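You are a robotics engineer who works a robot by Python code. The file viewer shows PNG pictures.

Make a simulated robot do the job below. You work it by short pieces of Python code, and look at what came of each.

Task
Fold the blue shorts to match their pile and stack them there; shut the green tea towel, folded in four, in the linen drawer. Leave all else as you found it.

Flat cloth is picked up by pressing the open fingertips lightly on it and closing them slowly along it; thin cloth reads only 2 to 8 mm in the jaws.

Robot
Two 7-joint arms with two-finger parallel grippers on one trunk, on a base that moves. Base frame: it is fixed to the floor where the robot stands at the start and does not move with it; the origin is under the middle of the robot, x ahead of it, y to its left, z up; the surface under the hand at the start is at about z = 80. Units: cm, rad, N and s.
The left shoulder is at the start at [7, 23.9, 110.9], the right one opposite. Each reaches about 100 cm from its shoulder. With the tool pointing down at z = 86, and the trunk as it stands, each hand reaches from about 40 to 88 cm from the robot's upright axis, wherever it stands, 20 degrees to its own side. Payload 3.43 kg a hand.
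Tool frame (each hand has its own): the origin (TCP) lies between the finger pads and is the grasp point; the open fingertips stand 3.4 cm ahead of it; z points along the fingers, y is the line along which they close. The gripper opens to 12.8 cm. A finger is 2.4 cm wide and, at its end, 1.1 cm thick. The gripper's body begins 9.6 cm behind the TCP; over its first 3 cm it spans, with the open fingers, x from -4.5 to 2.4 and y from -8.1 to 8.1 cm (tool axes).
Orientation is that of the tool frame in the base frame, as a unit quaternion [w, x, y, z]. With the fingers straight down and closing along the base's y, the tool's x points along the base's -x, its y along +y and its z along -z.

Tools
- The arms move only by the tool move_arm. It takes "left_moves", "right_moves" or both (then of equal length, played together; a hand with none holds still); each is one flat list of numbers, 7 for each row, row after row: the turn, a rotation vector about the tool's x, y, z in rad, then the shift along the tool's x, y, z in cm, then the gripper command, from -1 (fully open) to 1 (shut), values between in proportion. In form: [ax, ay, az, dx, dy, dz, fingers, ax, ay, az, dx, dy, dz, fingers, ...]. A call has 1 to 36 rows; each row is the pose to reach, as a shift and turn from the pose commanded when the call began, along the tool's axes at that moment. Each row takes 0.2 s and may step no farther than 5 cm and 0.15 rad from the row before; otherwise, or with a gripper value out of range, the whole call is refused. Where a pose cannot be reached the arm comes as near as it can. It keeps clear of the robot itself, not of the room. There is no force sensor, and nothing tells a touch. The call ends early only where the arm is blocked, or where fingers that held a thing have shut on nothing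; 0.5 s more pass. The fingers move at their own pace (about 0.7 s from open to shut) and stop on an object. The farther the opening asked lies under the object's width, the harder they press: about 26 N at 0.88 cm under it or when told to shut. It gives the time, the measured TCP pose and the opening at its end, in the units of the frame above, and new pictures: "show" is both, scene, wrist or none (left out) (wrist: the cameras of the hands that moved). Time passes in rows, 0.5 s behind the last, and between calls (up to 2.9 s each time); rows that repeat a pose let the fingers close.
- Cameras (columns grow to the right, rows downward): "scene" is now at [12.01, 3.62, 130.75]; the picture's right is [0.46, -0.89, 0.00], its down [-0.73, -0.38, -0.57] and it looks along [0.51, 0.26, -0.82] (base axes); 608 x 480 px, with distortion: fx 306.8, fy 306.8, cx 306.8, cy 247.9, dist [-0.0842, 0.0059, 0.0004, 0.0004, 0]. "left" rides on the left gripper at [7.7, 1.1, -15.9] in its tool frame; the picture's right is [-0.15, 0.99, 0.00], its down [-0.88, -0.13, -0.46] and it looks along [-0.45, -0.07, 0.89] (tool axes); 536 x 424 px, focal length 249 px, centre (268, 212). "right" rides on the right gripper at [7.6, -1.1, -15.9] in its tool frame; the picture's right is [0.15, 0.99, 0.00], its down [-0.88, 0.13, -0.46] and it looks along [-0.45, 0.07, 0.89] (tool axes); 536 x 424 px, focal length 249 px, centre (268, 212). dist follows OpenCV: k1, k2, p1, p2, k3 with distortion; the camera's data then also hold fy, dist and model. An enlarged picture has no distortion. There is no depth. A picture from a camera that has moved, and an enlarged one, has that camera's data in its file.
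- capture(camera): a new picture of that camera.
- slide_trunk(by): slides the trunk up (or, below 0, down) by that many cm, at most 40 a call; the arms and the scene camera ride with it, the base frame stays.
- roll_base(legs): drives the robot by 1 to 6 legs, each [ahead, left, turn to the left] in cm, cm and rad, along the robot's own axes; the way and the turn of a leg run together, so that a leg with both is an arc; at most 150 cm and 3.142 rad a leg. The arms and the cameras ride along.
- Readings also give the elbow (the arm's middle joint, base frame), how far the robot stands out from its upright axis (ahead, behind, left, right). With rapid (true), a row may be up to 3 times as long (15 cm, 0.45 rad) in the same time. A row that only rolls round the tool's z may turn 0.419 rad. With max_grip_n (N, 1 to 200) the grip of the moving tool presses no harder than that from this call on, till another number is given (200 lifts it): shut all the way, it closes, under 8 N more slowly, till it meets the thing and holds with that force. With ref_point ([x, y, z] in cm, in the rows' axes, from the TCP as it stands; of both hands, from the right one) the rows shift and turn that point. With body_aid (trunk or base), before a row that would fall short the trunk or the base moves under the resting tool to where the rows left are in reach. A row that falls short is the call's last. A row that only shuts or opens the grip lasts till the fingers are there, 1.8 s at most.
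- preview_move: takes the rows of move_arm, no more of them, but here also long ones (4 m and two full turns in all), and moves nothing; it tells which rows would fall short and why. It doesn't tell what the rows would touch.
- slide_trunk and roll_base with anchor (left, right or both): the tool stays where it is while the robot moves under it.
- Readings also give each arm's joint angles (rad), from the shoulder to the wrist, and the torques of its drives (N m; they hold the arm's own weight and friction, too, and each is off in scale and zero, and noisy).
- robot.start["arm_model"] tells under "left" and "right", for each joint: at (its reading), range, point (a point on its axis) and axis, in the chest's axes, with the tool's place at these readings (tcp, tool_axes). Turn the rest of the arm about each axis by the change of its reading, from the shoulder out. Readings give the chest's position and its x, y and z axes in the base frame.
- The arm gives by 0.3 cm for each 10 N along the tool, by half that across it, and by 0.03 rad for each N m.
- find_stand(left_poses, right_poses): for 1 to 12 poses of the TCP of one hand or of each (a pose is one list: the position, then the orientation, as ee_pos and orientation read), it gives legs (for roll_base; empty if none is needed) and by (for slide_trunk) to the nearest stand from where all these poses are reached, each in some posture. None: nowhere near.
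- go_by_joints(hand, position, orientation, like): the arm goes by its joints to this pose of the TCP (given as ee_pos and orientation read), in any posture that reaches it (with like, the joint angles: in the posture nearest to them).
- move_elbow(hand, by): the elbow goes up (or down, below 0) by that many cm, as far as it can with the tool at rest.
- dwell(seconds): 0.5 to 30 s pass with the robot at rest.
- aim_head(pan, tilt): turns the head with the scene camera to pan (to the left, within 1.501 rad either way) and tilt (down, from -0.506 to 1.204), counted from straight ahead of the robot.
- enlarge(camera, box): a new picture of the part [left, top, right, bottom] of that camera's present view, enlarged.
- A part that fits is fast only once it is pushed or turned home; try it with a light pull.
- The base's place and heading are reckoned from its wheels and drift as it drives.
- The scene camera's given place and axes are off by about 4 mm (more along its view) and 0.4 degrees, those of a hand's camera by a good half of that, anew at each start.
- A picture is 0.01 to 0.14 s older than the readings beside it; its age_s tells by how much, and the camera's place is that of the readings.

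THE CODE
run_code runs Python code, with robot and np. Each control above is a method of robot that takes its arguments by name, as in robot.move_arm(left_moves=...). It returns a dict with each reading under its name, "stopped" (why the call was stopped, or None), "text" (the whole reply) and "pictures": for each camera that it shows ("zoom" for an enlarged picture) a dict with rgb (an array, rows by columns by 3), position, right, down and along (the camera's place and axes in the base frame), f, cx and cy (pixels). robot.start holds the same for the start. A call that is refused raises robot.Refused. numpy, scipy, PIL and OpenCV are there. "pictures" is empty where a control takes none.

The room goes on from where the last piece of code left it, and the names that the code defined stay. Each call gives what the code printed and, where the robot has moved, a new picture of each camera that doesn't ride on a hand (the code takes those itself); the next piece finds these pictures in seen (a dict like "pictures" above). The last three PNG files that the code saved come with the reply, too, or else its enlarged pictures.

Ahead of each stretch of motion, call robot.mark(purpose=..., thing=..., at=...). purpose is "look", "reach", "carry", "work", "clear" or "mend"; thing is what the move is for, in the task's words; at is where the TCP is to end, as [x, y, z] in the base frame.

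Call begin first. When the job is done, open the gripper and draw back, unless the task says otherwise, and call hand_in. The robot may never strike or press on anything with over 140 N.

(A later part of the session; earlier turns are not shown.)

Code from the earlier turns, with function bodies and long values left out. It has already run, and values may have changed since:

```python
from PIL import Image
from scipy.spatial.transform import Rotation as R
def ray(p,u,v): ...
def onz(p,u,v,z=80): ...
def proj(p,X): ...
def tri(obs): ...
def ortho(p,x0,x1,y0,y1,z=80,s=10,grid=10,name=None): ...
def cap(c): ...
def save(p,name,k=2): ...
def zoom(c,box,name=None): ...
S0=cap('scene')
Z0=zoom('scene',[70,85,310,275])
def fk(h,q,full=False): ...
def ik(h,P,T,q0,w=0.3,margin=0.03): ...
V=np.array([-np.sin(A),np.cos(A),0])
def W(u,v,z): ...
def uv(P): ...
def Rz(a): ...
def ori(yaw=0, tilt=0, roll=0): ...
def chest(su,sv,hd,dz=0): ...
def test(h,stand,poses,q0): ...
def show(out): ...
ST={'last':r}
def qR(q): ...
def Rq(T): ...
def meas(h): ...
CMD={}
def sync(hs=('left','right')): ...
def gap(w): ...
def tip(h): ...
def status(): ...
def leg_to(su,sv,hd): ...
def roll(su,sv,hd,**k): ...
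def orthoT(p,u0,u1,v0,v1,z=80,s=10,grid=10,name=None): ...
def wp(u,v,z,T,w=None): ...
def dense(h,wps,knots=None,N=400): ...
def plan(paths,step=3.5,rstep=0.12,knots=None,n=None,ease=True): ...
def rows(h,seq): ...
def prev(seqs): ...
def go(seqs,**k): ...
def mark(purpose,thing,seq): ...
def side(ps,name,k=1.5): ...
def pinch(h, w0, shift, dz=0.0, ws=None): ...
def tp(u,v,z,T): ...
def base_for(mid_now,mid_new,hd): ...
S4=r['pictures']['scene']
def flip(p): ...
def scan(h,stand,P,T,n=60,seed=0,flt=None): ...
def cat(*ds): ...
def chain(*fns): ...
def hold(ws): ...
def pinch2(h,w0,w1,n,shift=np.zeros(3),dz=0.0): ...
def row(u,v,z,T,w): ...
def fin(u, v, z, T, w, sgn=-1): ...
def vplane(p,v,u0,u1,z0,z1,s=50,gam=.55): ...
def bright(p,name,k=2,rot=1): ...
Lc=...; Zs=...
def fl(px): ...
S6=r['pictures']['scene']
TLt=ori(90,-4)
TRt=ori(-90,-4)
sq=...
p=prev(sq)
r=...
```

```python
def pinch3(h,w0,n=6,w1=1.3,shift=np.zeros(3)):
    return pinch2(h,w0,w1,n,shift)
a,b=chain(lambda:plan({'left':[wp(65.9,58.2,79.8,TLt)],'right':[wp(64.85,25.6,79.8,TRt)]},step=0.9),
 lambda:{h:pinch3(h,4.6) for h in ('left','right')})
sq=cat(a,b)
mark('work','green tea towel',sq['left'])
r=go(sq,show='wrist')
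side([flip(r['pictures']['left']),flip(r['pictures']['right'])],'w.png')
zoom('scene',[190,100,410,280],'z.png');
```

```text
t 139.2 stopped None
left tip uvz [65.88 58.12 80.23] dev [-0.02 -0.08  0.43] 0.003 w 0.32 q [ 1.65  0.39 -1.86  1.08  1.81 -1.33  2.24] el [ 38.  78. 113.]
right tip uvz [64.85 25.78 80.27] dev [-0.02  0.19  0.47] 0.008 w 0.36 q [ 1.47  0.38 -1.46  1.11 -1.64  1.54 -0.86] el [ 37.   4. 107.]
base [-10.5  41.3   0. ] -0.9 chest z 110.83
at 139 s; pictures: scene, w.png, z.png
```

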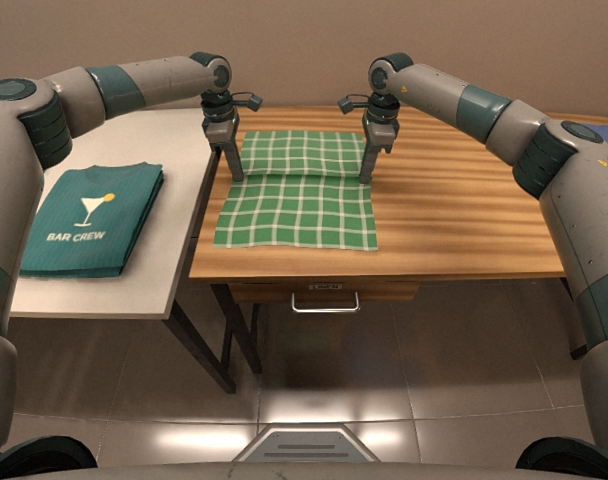

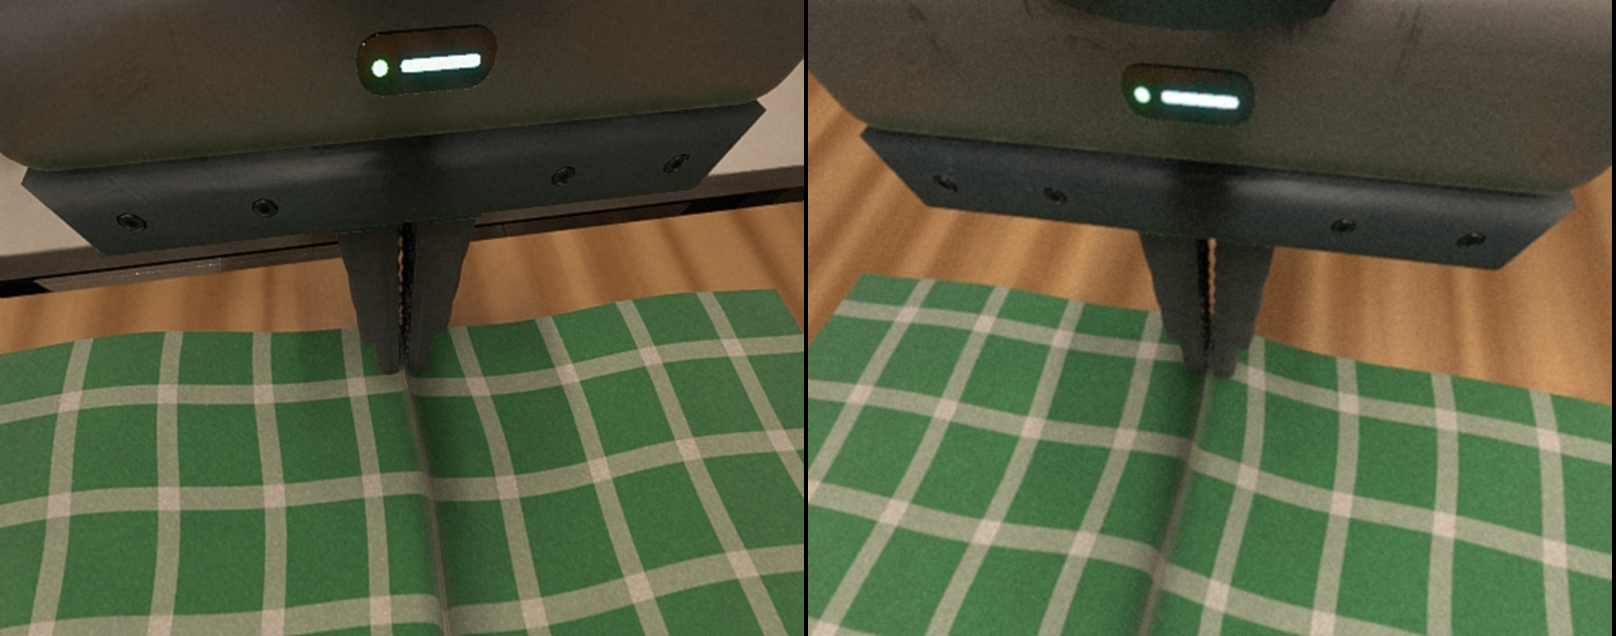

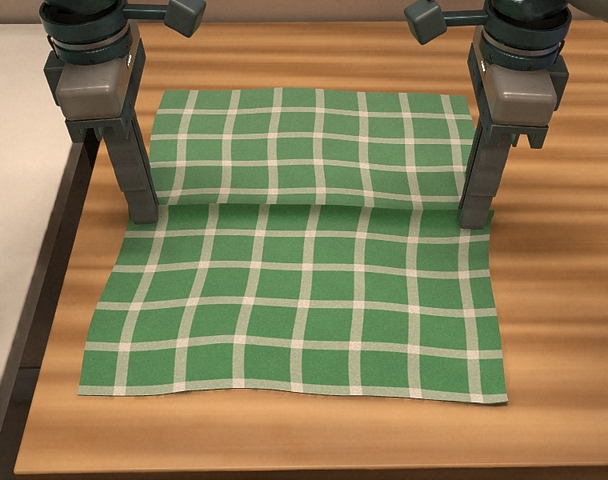

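```python
def lean(T,deg): return R.from_rotvec(-np.radians(deg)*V).as_matrix()@T
TLv=ori(90,0);TRv=ori(-90,0)
up=plan({'left':[wp(66.3,58.3,88,TLt),wp(68,58.5,104.3,lean(TLv,8))],'right':[wp(65.8,25.5,88,TRt),wp(68,25.3,104.3,lean(TRv,8))]},step=2.6)
a,b=chain(lambda:up,lambda:plan({'left':[wp(62,58.5,98.5,lean(TLv,14)),wp(43,58.4,82,lean(TLv,32))],'right':[wp(62,25.3,98.5,lean(TRv,14)),wp(43,25.4,82,lean(TRv,32))]},step=2.4))
p=prev(cat(a,b))
if 'every row' in p['text']:
    mark('work','green tea towel',up['left'])
    r=go(up,show='wrist')
    side([flip(r['pictures']['left']),flip(r['pictures']['right'])],'w.png')
    zoom('scene',[160,20,440,280],'z.png');
```

```text
29 rows; every row is in reach
t 142.2 stopped None
left tip uvz [ 67.96  58.39 104.43] dev [-0.04 -0.07  0.13] 0.013 w 0.25 q [ 1.98  0.34 -1.82  1.    1.87 -1.57  2.21] el [ 35.  76. 126.]
right tip uvz [ 68.02  25.58 104.42] dev [0.02 0.27 0.12] 0.002 w 0.25 q [ 1.81  0.29 -1.41  0.96 -1.6   1.77 -0.91] el [ 37.   8. 121.]
base [-10.5  41.3   0. ] -0.9 chest z 110.75
at 143 s; pictures: scene, w.png, z.png
```

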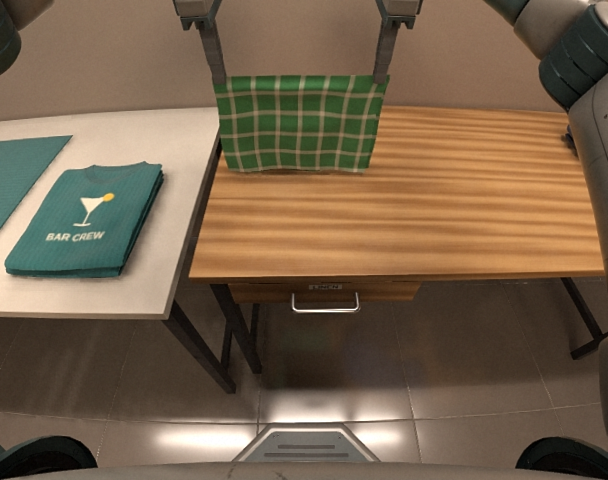

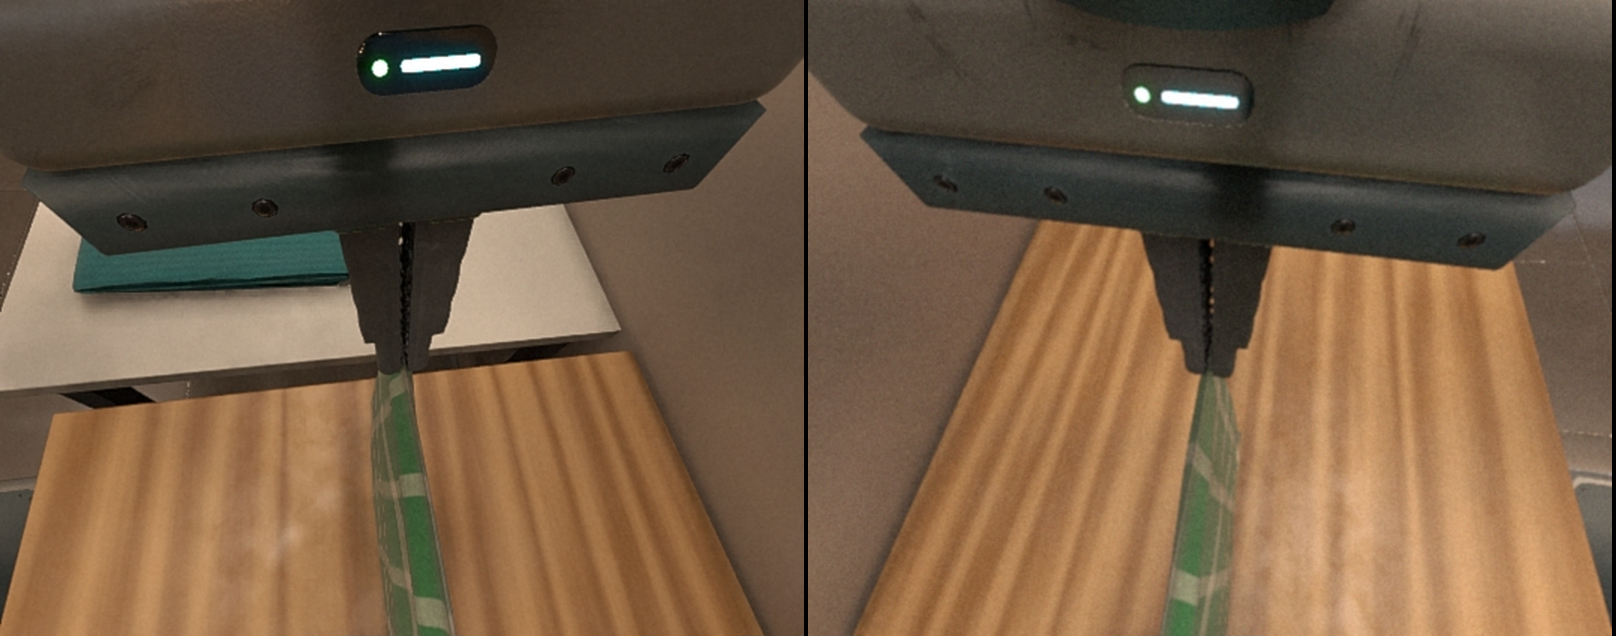

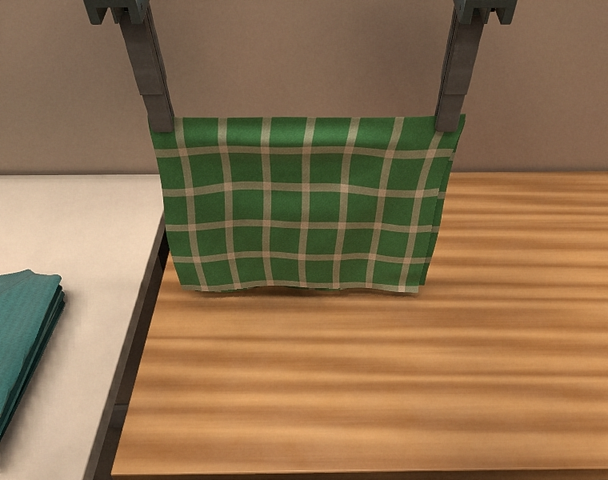

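```python
dn=plan({'left':[wp(62,58.3,101.2,lean(TLv,12)),wp(56.5,58.3,96.3,lean(TLv,17)),wp(42.4,58.2,81.7,lean(TLv,33))],'right':[wp(62,25.5,101.2,lean(TRv,12)),wp(56.5,25.5,96.3,lean(TRv,17)),wp(42.4,25.6,81.7,lean(TRv,33))]},step=2.2)
p=prev(dn)
if 'every row' in p['text']:
    mark('work','green tea towel',dn['left'])
    r=go(dn,show='wrist')
    side([flip(r['pictures']['left']),flip(r['pictures']['right'])],'w.png')
    Zt=zoom('scene',[170,140,430,330]);save(Zt,'z.png')
```

```text
18 rows; every row is in reach
t 148.2 stopped None
left tip uvz [42.37 58.18 81.69] dev [-0.04 -0.   -0.01] 0.007 w 0.25 q [ 1.    0.7  -1.13  2.49  0.72 -1.92  3.01] el [27. 90. 93.]
right tip uvz [42.38 25.77 81.78] dev [-0.01  0.17  0.09] 0.003 w 0.25 q [ 1.44  0.7  -1.64  2.46 -2.33  1.66  0.17] el [ 30.  -8. 106.]
base [-10.5  41.3   0. ] -0.9 chest z 110.71
at 148 s; pictures: scene, w.png, z.png
```

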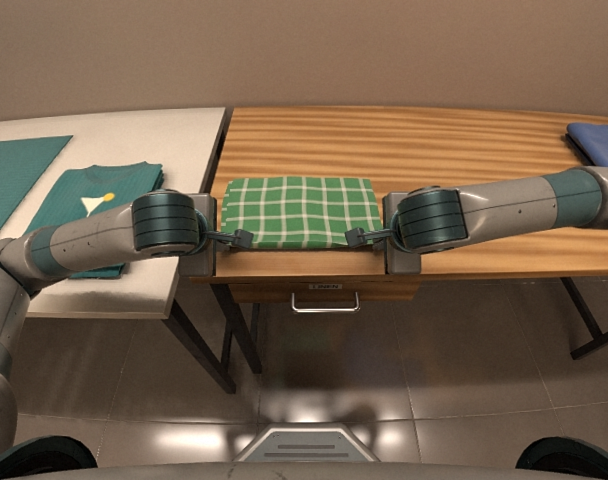

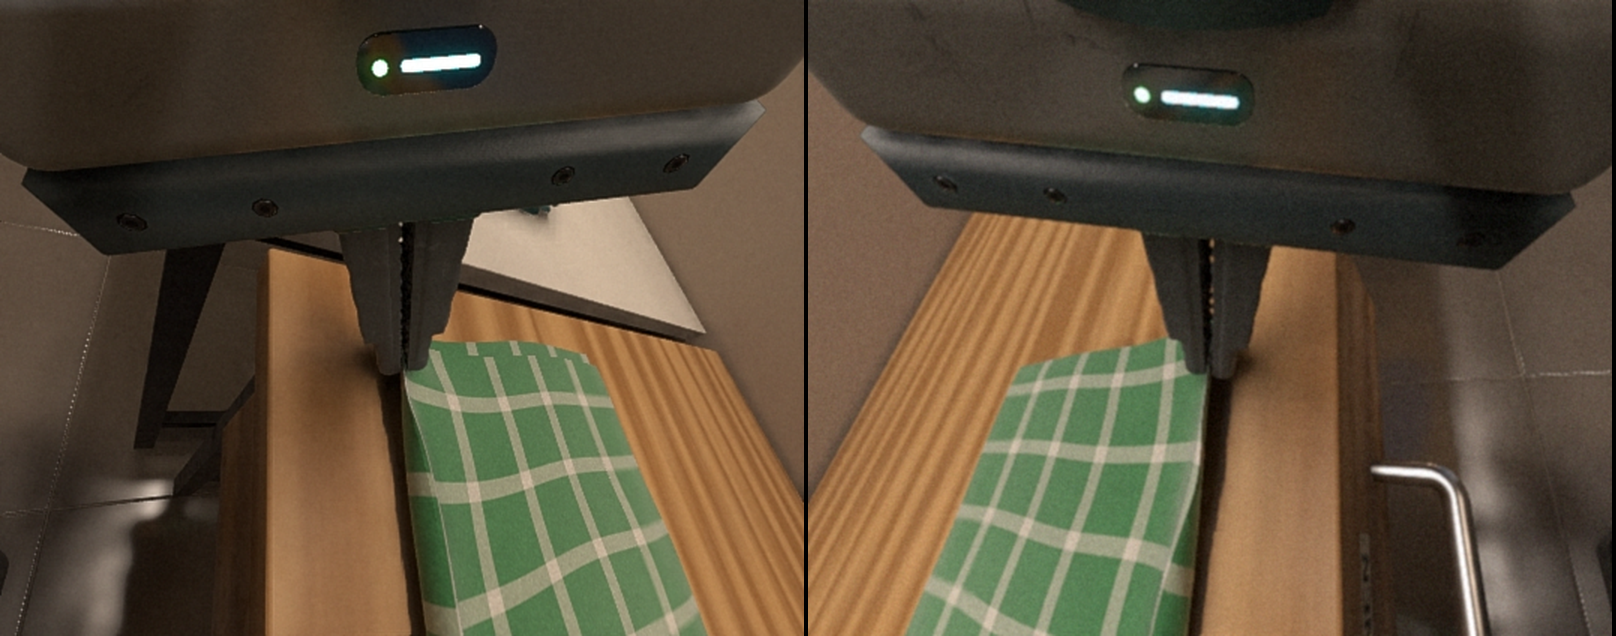

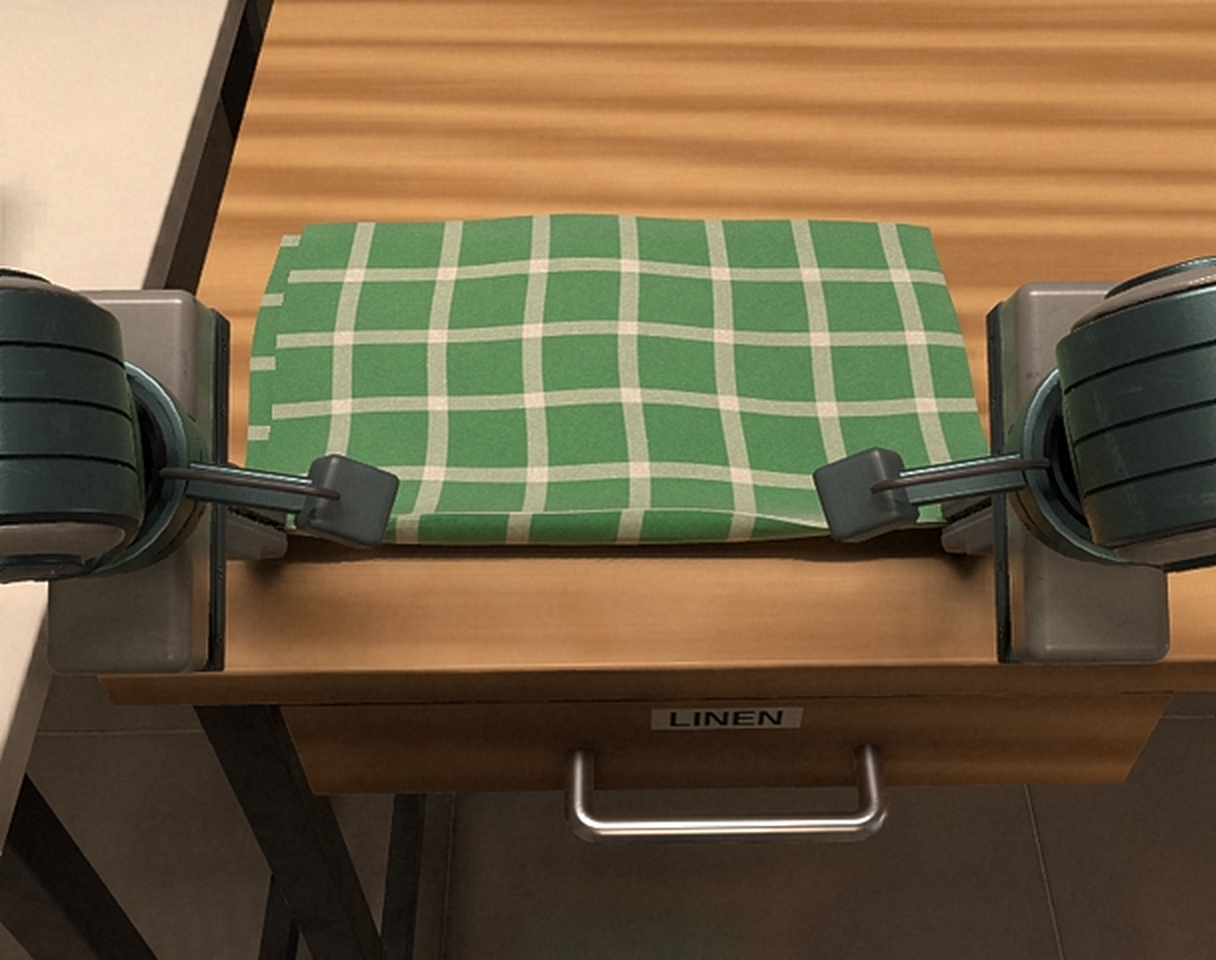

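```python
Rh=zoom('right',[30,0,210,140]);Image.fromarray(flip(Rh)['rgb']).resize((1072,848),Image.LANCZOS).save('z1.png')
Sh=zoom('scene',[275,268,385,328]);save(Sh,'z2.png')
Lh=cap('left')
```

```text
at 148 s; pictures: z1.png, z2.png
```

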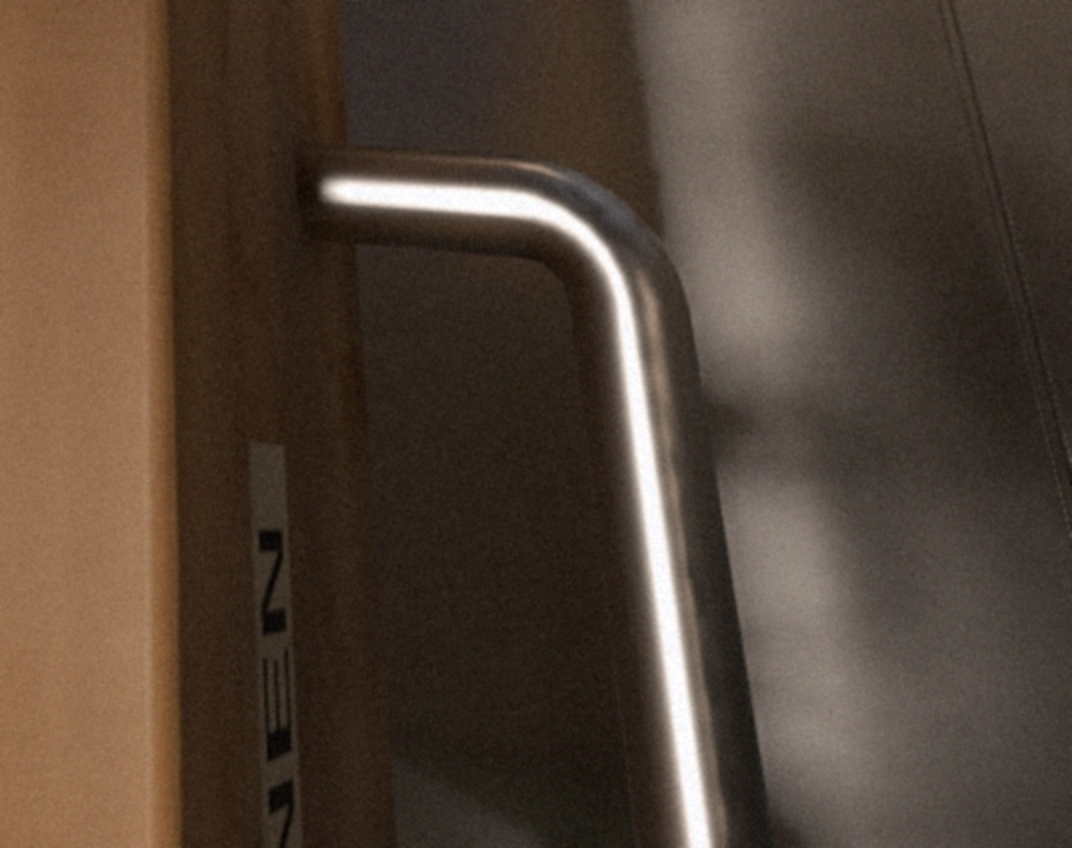

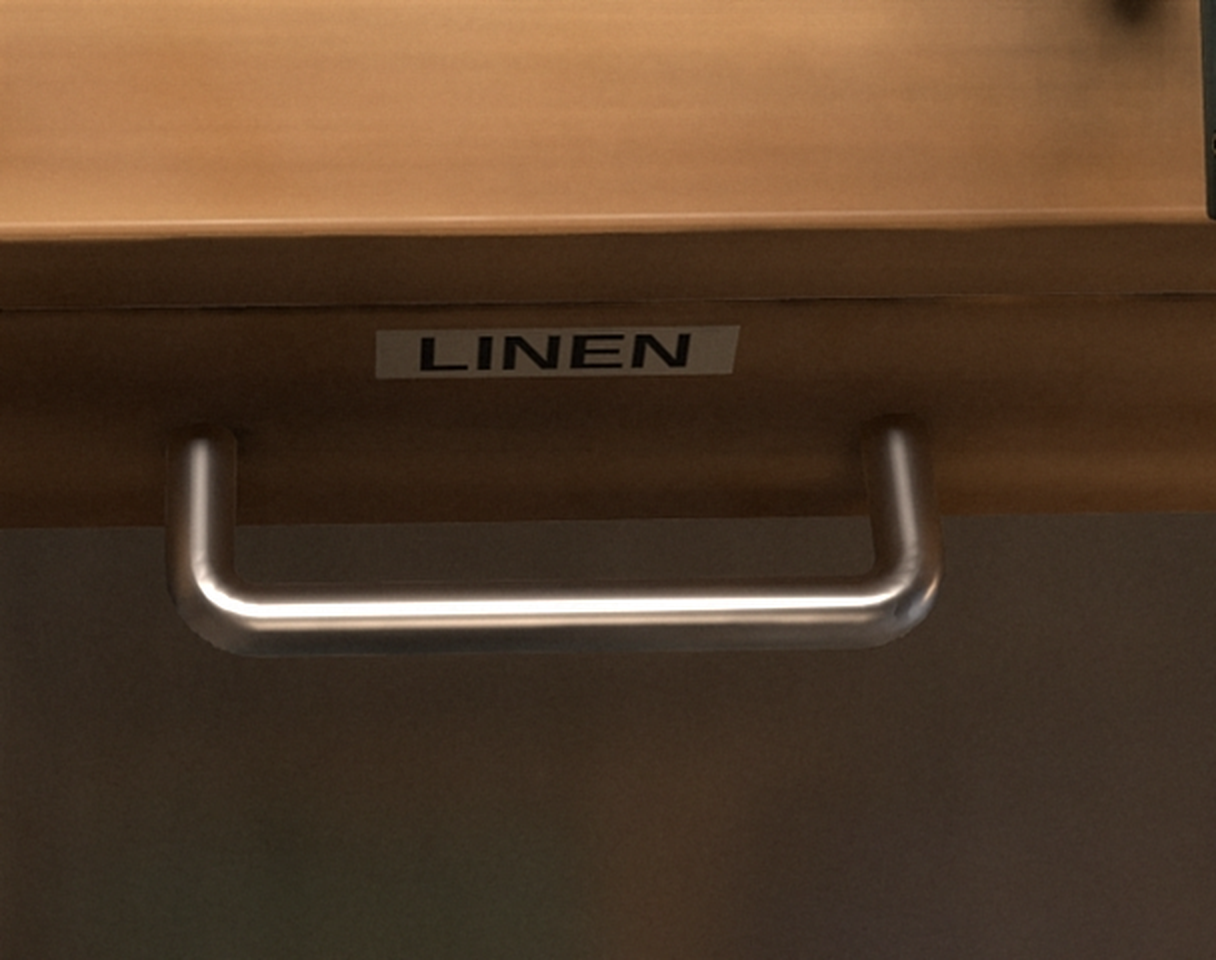

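```python
for nm,a,b in [('label top R',(741,324),(251,443)),('label bot R',(733,373),(282,443)),('post root R',(895,436),(308,192)),('corner R',(912,612),(625,215))]:
    X,e=tri([(Sh,a[0]/2,a[1]/2),(Rh,*fl(b))]);print(nm,uv(X).round(2),e)
def onu(p,x,y,u_):
    o,d=ray(p,x,y);o=uv(o);d=uv(d);return (o+d*(u_-o[0])/d[0]).round(2)
def onzz(p,x,y,z): return uv(onz(p,x,y,z)).round(2)
for z in (71,72,73): print(z,onzz(Sh,100,310,z),onzz(Sh,456,306,z),onzz(Rh,*fl((705,840)),z),onzz(Rh,*fl((645,400)),z))
print('table edge',onzz(Sh,300,112,80),onzz(Rh,*fl((168,430)),80))
for u_ in (35.8,36.2): print([onu(Zt,x/2,y/2,u_) for x,y in [(283,706),(313,795),(1170,692),(1127,781)]])
a=orthoT(Zt,34,70,20,66,z=80.3,s=22,grid=2,name='o0.png')
```

```text
label top R [36.12 33.48 76.04] [0.04, 0.04]
label bot R [36.21 33.44 74.07] [0.05, 0.05]
post root R [36.25 29.95 71.51] [0.03, 0.03]
corner R [32.11 30.07 72.  ] [0.11, 0.11]
71 [32.59 43.94 71.  ] [32.62 29.99 71.  ] [32.2  36.86 71.  ] [32.2  32.15 71.  ]
72 [32.08 43.9  72.  ] [32.12 30.18 72.  ] [32.15 36.73 72.  ] [32.16 32.2  72.  ]
73 [31.58 43.86 73.  ] [31.61 30.37 73.  ] [32.11 36.6  73.  ] [32.11 32.25 73.  ]
table edge [35.85 36.45 80.  ] [35.97 33.46 80.  ]
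[array([35.8 , 57.1 , 77.04]), array([35.8 , 57.29, 68.64]), array([35.8 , 17.2 , 77.58]), array([35.8 , 16.88, 69.33])]
[array([36.2 , 57.29, 76.39]), array([36.2 , 57.49, 67.89]), array([36.2 , 16.91, 76.94]), array([36.2 , 16.58, 68.59])]
at 148 s; pictures: o0.png
```

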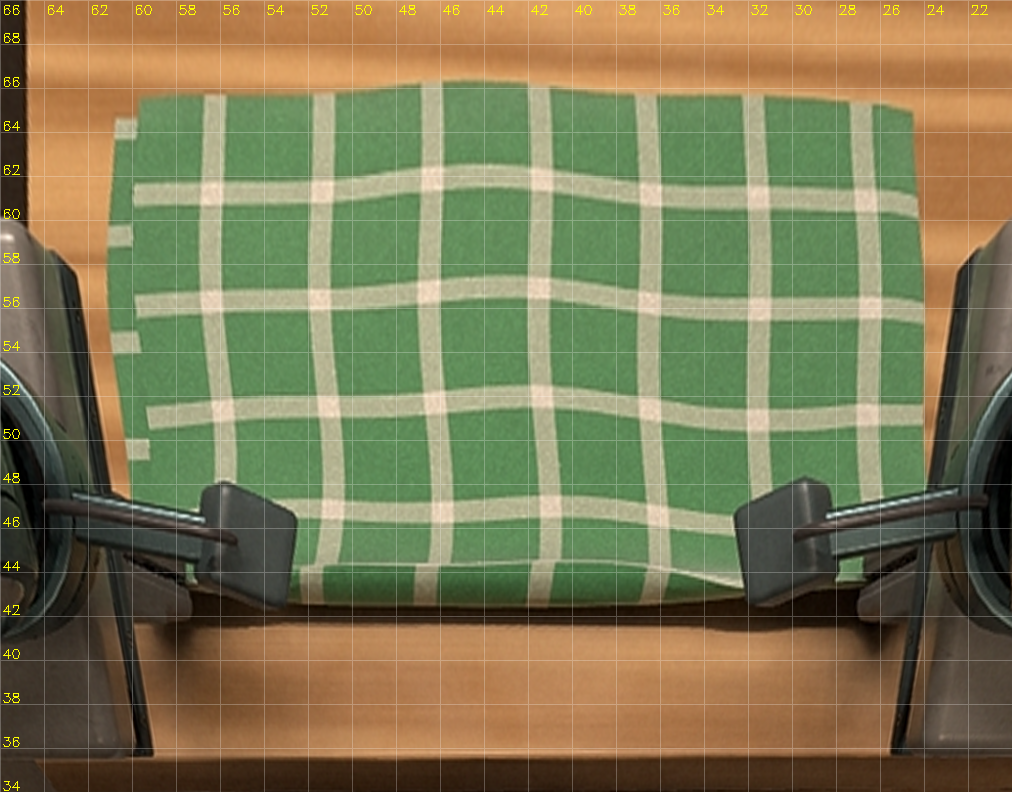

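```python
ql=ST['last']['left_joint angles'];qr=ST['last']['right_joint angles']
for stand in [(-25,45,0,0),(-27,46,0,0)]:
    print(stand)
    THd=lean(TRv,6)
    o=test('right',stand,[tp(28,30,90,THd),tp(32.4,37,70,THd),tp(20,37,70,THd),tp(6.4,37,70,THd),tp(20,37,88,ori(-50,15)),tp(63.5,42.5,80.8,ori(0,32)),tp(60,42,99,ori(0,32)),tp(48,34,99,ori(-45,32)),tp(33,26,88,ori(-90,32)),tp(15.5,26,71.5,lean(ori(-90,32),15))],qr);show(o)
    o=test('left',stand,[tp(35,60,92,ori(45,15)),tp(30,55,92,ori(0,30)),tp(42,42.5,80.8,ori(0,32)),tp(38.5,42,99,ori(0,32)),tp(33,49,99,ori(-45,32)),tp(33,48,88,ori(-90,32)),tp(15.5,48,71.5,lean(ori(-90,32),15))],ql);print();show(o)
```

```text
(-25, 45, 0, 0)
[ 1.56  0.65 -1.39  2.08 -1.59  1.72 -0.15] 0.0 0.0 [ 18.  -2. 111.]
[ 1.29  0.46 -1.58  1.82 -1.95  1.49 -0.19] 0.0 0.0 [ 20.   5. 100.]
[ 1.23  0.5  -1.62  2.19 -2.04  1.59  0.13] 0.0 0.0 [18.  3. 98.]
[ 1.13  0.4  -1.7   2.48 -2.12  1.76  0.49] 0.94 0.021 [18.  7. 93.]
[ 1.53  0.34 -1.43  2.23 -1.62  1.94 -0.4 ] 0.0 0.0 [ 23.  10. 110.]
[ 1.52  0.1  -1.71  0.93 -1.99  1.08 -2.15] 0.02 0.0 [ 24.  20. 108.]
[ 1.76  0.17 -1.63  1.12 -1.85  1.32 -2.15] 0.0 0.0 [ 24.  17. 119.]
[ 1.84  0.23 -1.71  1.45 -1.81  1.75 -1.21] 0.0 0.0 [ 22.  14. 122.]
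[ 1.74  0.36 -1.81  1.73 -1.57  1.92 -0.24] 0.0 0.0 [ 22.   9. 117.]
[ 1.38  0.33 -1.97  2.3  -1.96  1.97  0.56] 0.0 0.0 [ 22.  10. 102.]

[ 1.49  0.49 -1.27  1.88  1.35 -1.98  2.09] 0.0 0.0 [ 21.  86. 109.]
[ 1.51  0.54 -1.36  2.31  1.13 -1.82  1.66] 0.0 0.0 [ 20.  88. 109.]
[ 1.39  0.25 -1.54  1.79  0.84 -1.57  1.53] 0.0 0.0 [ 23.  76. 103.]
[ 1.63  0.22 -1.35  1.86  1.13 -1.79  1.54] 0.0 0.0 [ 24.  75. 115.]
[ 1.51  0.6  -1.17  2.12  1.36 -1.48  0.7 ] 0.0 0.0 [ 19.  91. 110.]
[ 1.25  0.6  -1.13  1.85  1.6  -1.37 -0.4 ] 0.0 0.0 [ 17.  91. 101.]
[ 0.72  0.73 -1.22  2.44  0.77 -1.26 -0.13] 0.0 0.0 [ 5. 95. 86.]
(-27, 46, 0, 0)
[ 1.55  0.66 -1.38  2.02 -1.6   1.72 -0.22] 0.0 0.0 [ 15.  -2. 111.]
[ 1.29  0.47 -1.56  1.76 -1.94  1.48 -0.26] 0.0 0.0 [ 18.   5. 100.]
[ 1.23  0.52 -1.59  2.15 -2.03  1.58  0.06] 0.0 0.0 [16.  3. 98.]
[ 1.13  0.47 -1.66  2.48 -2.13  1.75  0.42] 0.28 0.006 [15.  6. 94.]
[ 1.52  0.37 -1.43  2.19 -1.65  1.93 -0.48] 0.0 0.0 [ 21.   9. 110.]
[ 1.5   0.07 -1.68  0.81 -1.97  1.06 -2.26] 0.02 0.0 [ 22.  22. 108.]
[ 1.75  0.16 -1.6   1.02 -1.85  1.3  -2.23] 0.0 0.0 [ 22.  18. 118.]
[ 1.82  0.23 -1.68  1.38 -1.85  1.75 -1.27] 0.0 0.0 [ 21.  15. 121.]
[ 1.7   0.37 -1.77  1.67 -1.62  1.95 -0.31] 0.0 0.0 [ 20.   9. 116.]
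[ 1.37  0.37 -1.94  2.26 -1.99  1.98  0.47] 0.0 0.0 [ 20.   9. 102.]

[ 1.49  0.46 -1.26  1.8   1.32 -1.98  2.04] 0.0 0.0 [ 19.  86. 109.]
[ 1.5   0.52 -1.35  2.24  1.11 -1.8   1.61] 0.0 0.0 [ 18.  88. 109.]
[ 1.38  0.22 -1.52  1.7   0.84 -1.55  1.48] 0.0 0.0 [ 21.  76. 103.]
[ 1.63  0.19 -1.34  1.78  1.11 -1.77  1.48] 0.0 0.0 [ 22.  75. 114.]
[ 1.51  0.57 -1.17  2.05  1.35 -1.48  0.66] 0.0 0.0 [ 17.  90. 110.]
[ 1.26  0.56 -1.12  1.77  1.6  -1.38 -0.43] 0.0 0.0 [ 16.  90. 101.]
[ 0.75  0.7  -1.21  2.38  0.8  -1.26 -0.15] 0.0 0.0 [ 4. 95. 86.]
at 148 s; pictures: none, as the robot has not moved
```

```python
a,b=chain(lambda:{'left':[row(41.6,58.2,82.1,lean(TLv,30),3.2),row(40.6,58.2,82.4,lean(TLv,26),3.2)],'right':[row(41.6,25.6,82.1,lean(TRv,30),3.2),row(40.6,25.6,82.4,lean(TRv,26),3.2)]},
 lambda:plan({'left':[wp(38.5,58.2,84.5,lean(TLv,16),3.4),wp(45,58,91,ori(60,8),4)],'right':[wp(38.5,25.6,84.5,lean(TRv,16),3.2),wp(44,30,89,lean(TRv,8),3.2)]},step=3.0,rstep=0.14))
sq=cat(a,b);p=prev(sq)
if 'every row' in p['text']:
    mark('clear','green tea towel',sq['right'])
    r=go(sq)
    robot.mark(purpose='reach',thing='linen drawer',at=W(27.5,35,92).round(1).tolist())
    r=roll(-27,46,0)
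    S7=r['pictures']['scene']
    Zt=zoom('scene',[190,90,470,290]);save(Zt,'z.png')
    side([flip(cap('left')),flip(cap('right'))],'w.png')
```

```text
10 rows; left hand would fall short: row 4 (row 4: joint 6, 7 at its end (1 is at the shoulder); short by 1.7 cm and 0.105 rad; another posture of the arm reaches the last pose; with body_aid the robot looks for a place from which the rows are in reach)
at 148 s; pictures: scene
```

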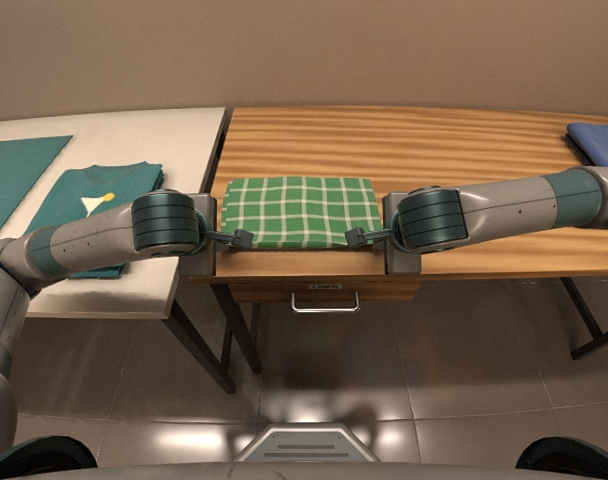

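```python
a,b=chain(lambda:{'left':[row(41.8,58.2,82.1,lean(ori(88,0),30),3.2),row(41.0,58.2,82.5,lean(ori(84,0),27),3.2)],'right':[row(41.6,25.6,82.1,lean(TRv,30),3.2),row(40.6,25.6,82.4,lean(TRv,26),3.2)]},
 lambda:plan({'left':[wp(40,58.2,85,lean(ori(70,0),21),3.4),wp(45,58,91,lean(ori(40,0),18),4)],'right':[wp(39,25.6,84.8,lean(TRv,17),3.2),wp(44,30,89,lean(TRv,8),3.2)]},step=3.0,rstep=0.14))
sq=cat(a,b);p=prev(sq)
if 'every row' in p['text']:
    mark('clear','green tea towel',sq['right'])
    r=go(sq)
    robot.mark(purpose='reach',thing='linen drawer',at=W(27.5,35,92).round(1).tolist())
    r=roll(-27,46,0)
    S7=r['pictures']['scene']
    Zt=zoom('scene',[190,90,470,290]);save(Zt,'z.png')
    Rh=cap('right')
    side([flip(cap('left')),flip(Rh)],'w.png')
```

```text
10 rows; every row is in reach
t 151.4 stopped None
left tip uvz [44.95 58.05 91.02] dev [-0.06  0.05  0.02] 0.003 w 3.85 q [ 1.5   0.72 -1.29  2.22  1.35 -1.76  2.15] el [ 31.  91. 109.]
right tip uvz [43.95 30.12 89.03] dev [-0.05  0.12  0.03] 0.002 w 3.24 q [ 1.62  0.56 -1.47  2.06 -1.62  1.65 -0.09] el [ 34.  -3. 113.]
base [-10.5  41.3   0. ] -0.9 chest z 110.68
t 153.2 stopped None
left tip uvz [27.97 63.54 91.1 ] dev [0. 0. 0.] 0.0 w 3.85 q [ 1.5   0.72 -1.29  2.22  1.35 -1.76  2.15] el [ 14.  96. 109.]
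right tip uvz [27.51 35.55 89.08] dev [0. 0. 0.] 0.0 w 3.24 q [ 1.61  0.56 -1.47  2.06 -1.62  1.65 -0.09] el [ 18.   2. 113.]
base [-27.4  45.7   0. ] 0.4 chest z 110.68
at 153 s; pictures: scene, z.png, w.png
```

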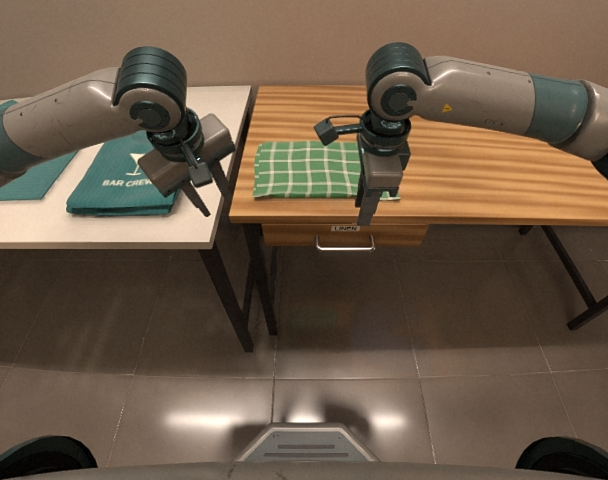

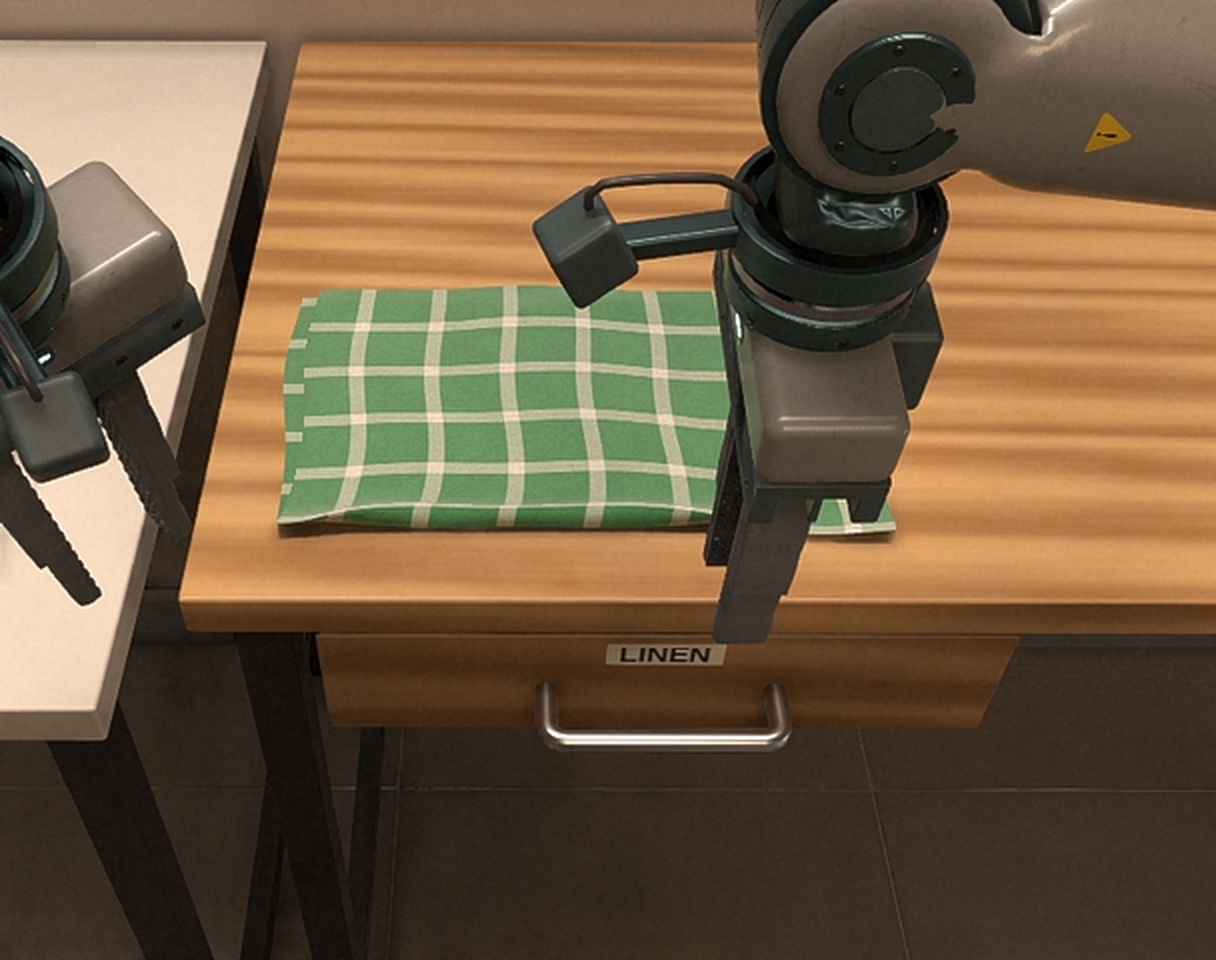

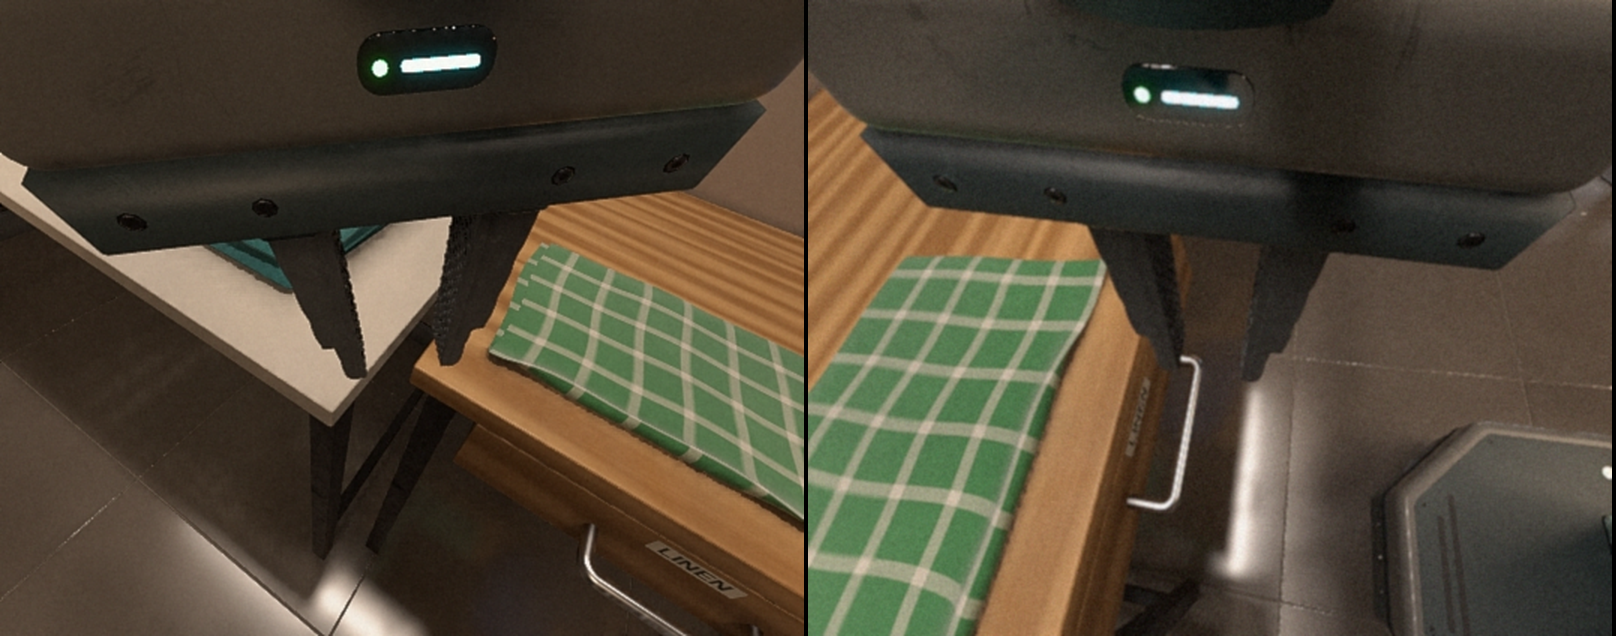

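```python
def flw(x,y,right=True): return ((804-(x-(808 if right else 0)))/1.5,(636-y)/1.5)
print('bar ends scene',onzz(Zt,548/2,741/2,71.9),onzz(Zt,783/2,741/2,71.9))
print('bar wrist',onzz(Rh,*flw(1195,380),71.9),onzz(Rh,*flw(1176,490),71.9),'posts',onzz(Rh,*flw(1145,503),71.9),onzz(Rh,*flw(1186,359),71.9))
print('edge scene',[onzz(S7,x,y,80) for x,y in [(231,216),(420,216),(600,219)]])
print('edge zoom',[onzz(Zt,x/2,y/2,80) for x,y in [(183,600),(650,601),(1210,603)]])
a=orthoT(Rh,24,68,22,62,z=80,s=20,grid=2);b=orthoT(Rh,24,68,22,50,z=71.9,s=20,grid=2)
Image.fromarray(np.hstack([a,b])).save('o0.png')
```

```text
bar ends scene [32.1  43.79 71.9 ] [32.22 29.95 71.9 ]
bar wrist [32.26 31.85 71.9 ] [32.06 42.21 71.9 ] posts [34.64 43.7  71.9 ] [33.66 29.68 71.9 ]
edge scene [array([35.45, 64.04, 80.  ]), array([35.88, 19.96, 80.  ]), array([ 36.09, -27.46,  80.  ])]
edge zoom [array([35.56, 64.27, 80.  ]), array([35.7 , 38.29, 80.  ]), array([35.81,  7.18, 80.  ])]
at 153 s; pictures: o0.png
```

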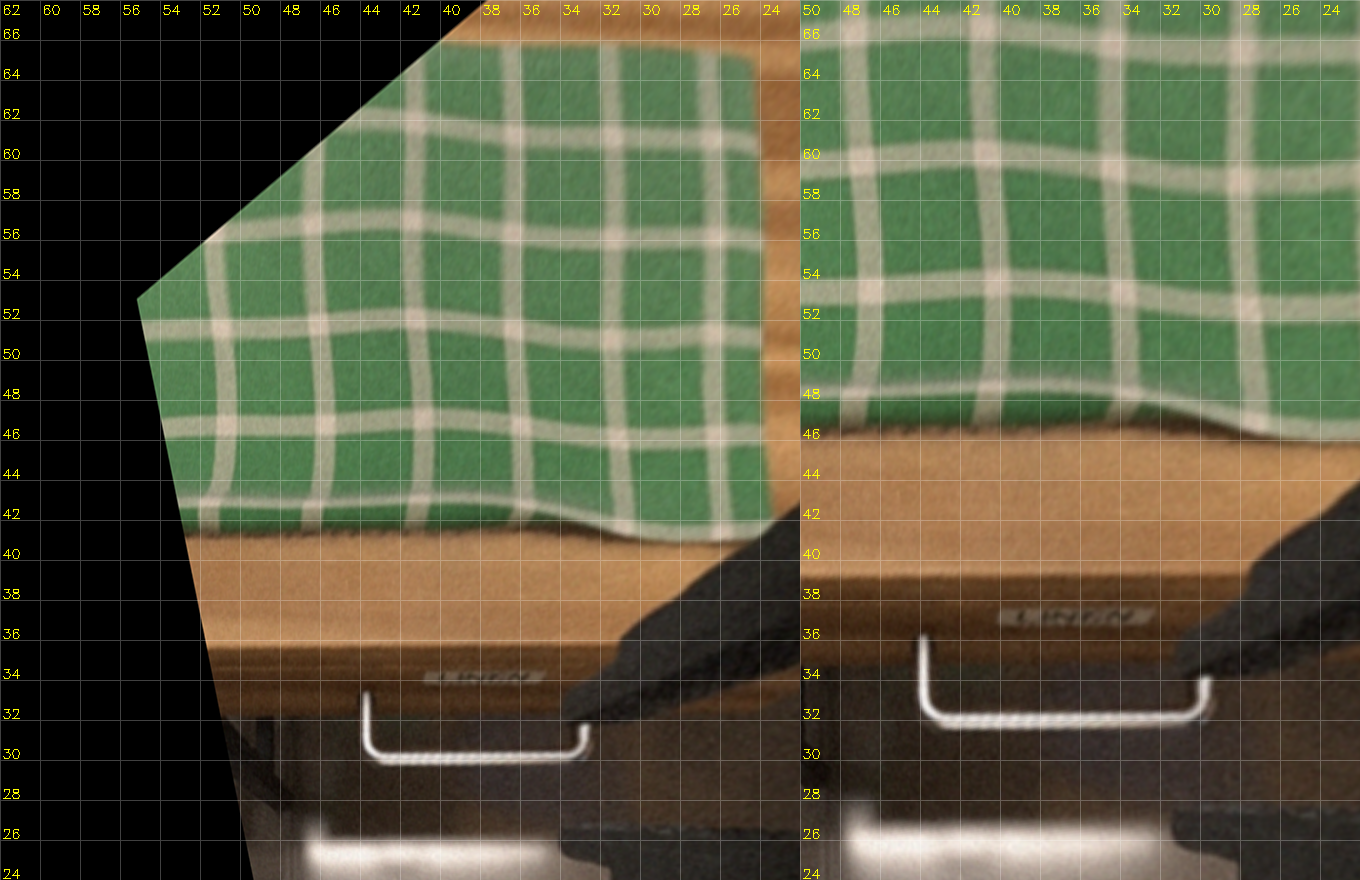

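```python
THd=lean(ori(-90+0.3,0),8)
sq=plan({'right':[wp(30.6,36.8,82.4,THd,3.2),wp(32.4,36.8,69.6,THd,3.2)]},step=2.4)
sq['right'].append((sq['right'][-1][0],THd,1.))
p=prev(sq)
if 'every row' in p['text']:
    mark('reach','linen drawer',sq['right'])
    r=go(sq,show='wrist')
    print(r['right_joint torques'])
    side([flip(r['pictures']['right']),zoom('scene',[270,170,420,290])],'w.png')
```

```text
12 rows; every row is in reach
t 156.3 stopped None
left tip uvz [28.09 63.52 91.02] dev [ 0.12 -0.03 -0.08] 0.0 w 3.85 q [ 1.5   0.72 -1.29  2.22  1.35 -1.76  2.15] el [ 14.  96. 109.]
right tip uvz [32.5  36.76 69.53] dev [ 0.1  -0.03 -0.07] 0.004 w 1.37 q [ 1.34  0.49 -1.64  1.82 -1.96  1.42 -0.2 ] el [ 18.   5. 102.]
base [-27.4  45.7   0. ] 0.3 chest z 110.66
[25.5, -0.7, 10.33, 2.83, 0.21, -0.36, 0.43]
at 156 s; pictures: scene, w.png
```

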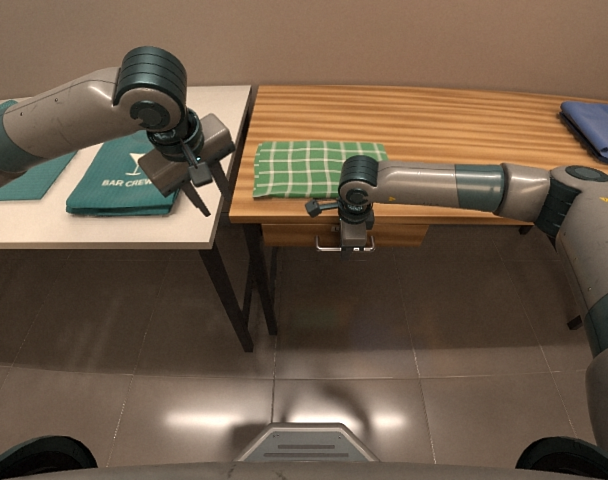

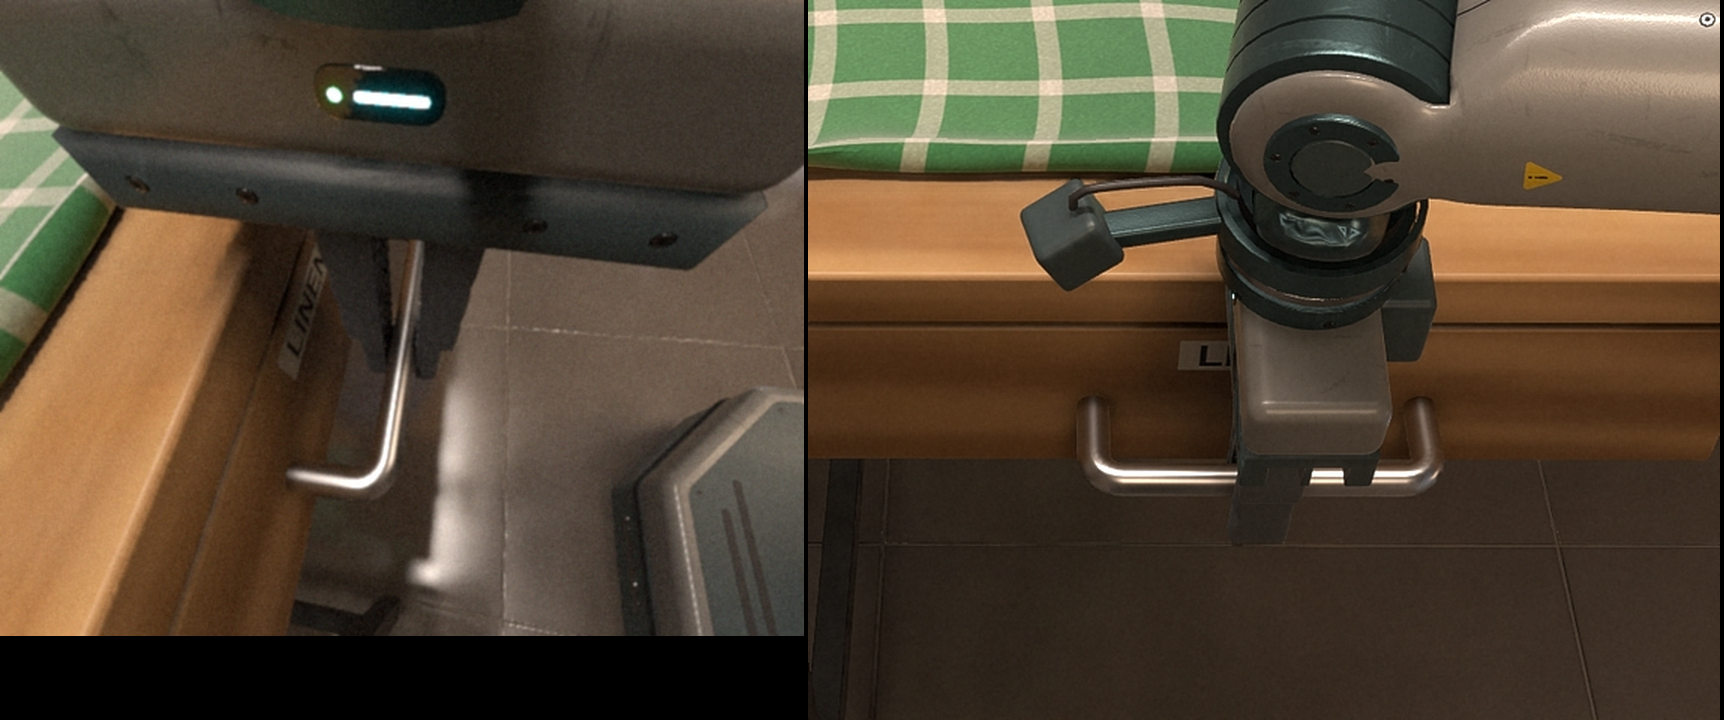

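```python
ds=np.cumsum([0.4,0.8,1.3,1.8,2,2,2,2,2,1.6,1.1])
sq={'right':[row(32.4-d,36.8-0.005*d,69.6,THd,0) for d in ds]}
mark('work','linen drawer',sq['right'])
r=go(sq,show='wrist')
print(r['right_joint torques'])
side([flip(r['pictures']['right']),flip(cap('left'))],'w.png')
Zd=zoom('scene',[200,170,470,370]);save(Zd,'z.png')
```

```text
t 159.0 stopped None
left tip uvz [28.1  63.51 91.02] dev [ 0.13 -0.03 -0.08] 0.0 w 3.85 q [ 1.5   0.72 -1.29  2.22  1.35 -1.76  2.15] el [ 14.  96. 109.]
right tip uvz [15.59 36.66 69.53] dev [ 0.18 -0.03 -0.07] 0.008 w 1.37 q [ 1.26  0.53 -1.7   2.32 -2.1   1.59  0.24] el [17.  4. 99.]
base [-27.4  45.7   0. ] 0.3 chest z 110.59
[20.05, 1.11, 7.68, 6.26, 0.57, -0.38, 0.64]
at 159 s; pictures: scene, w.png, z.png
```

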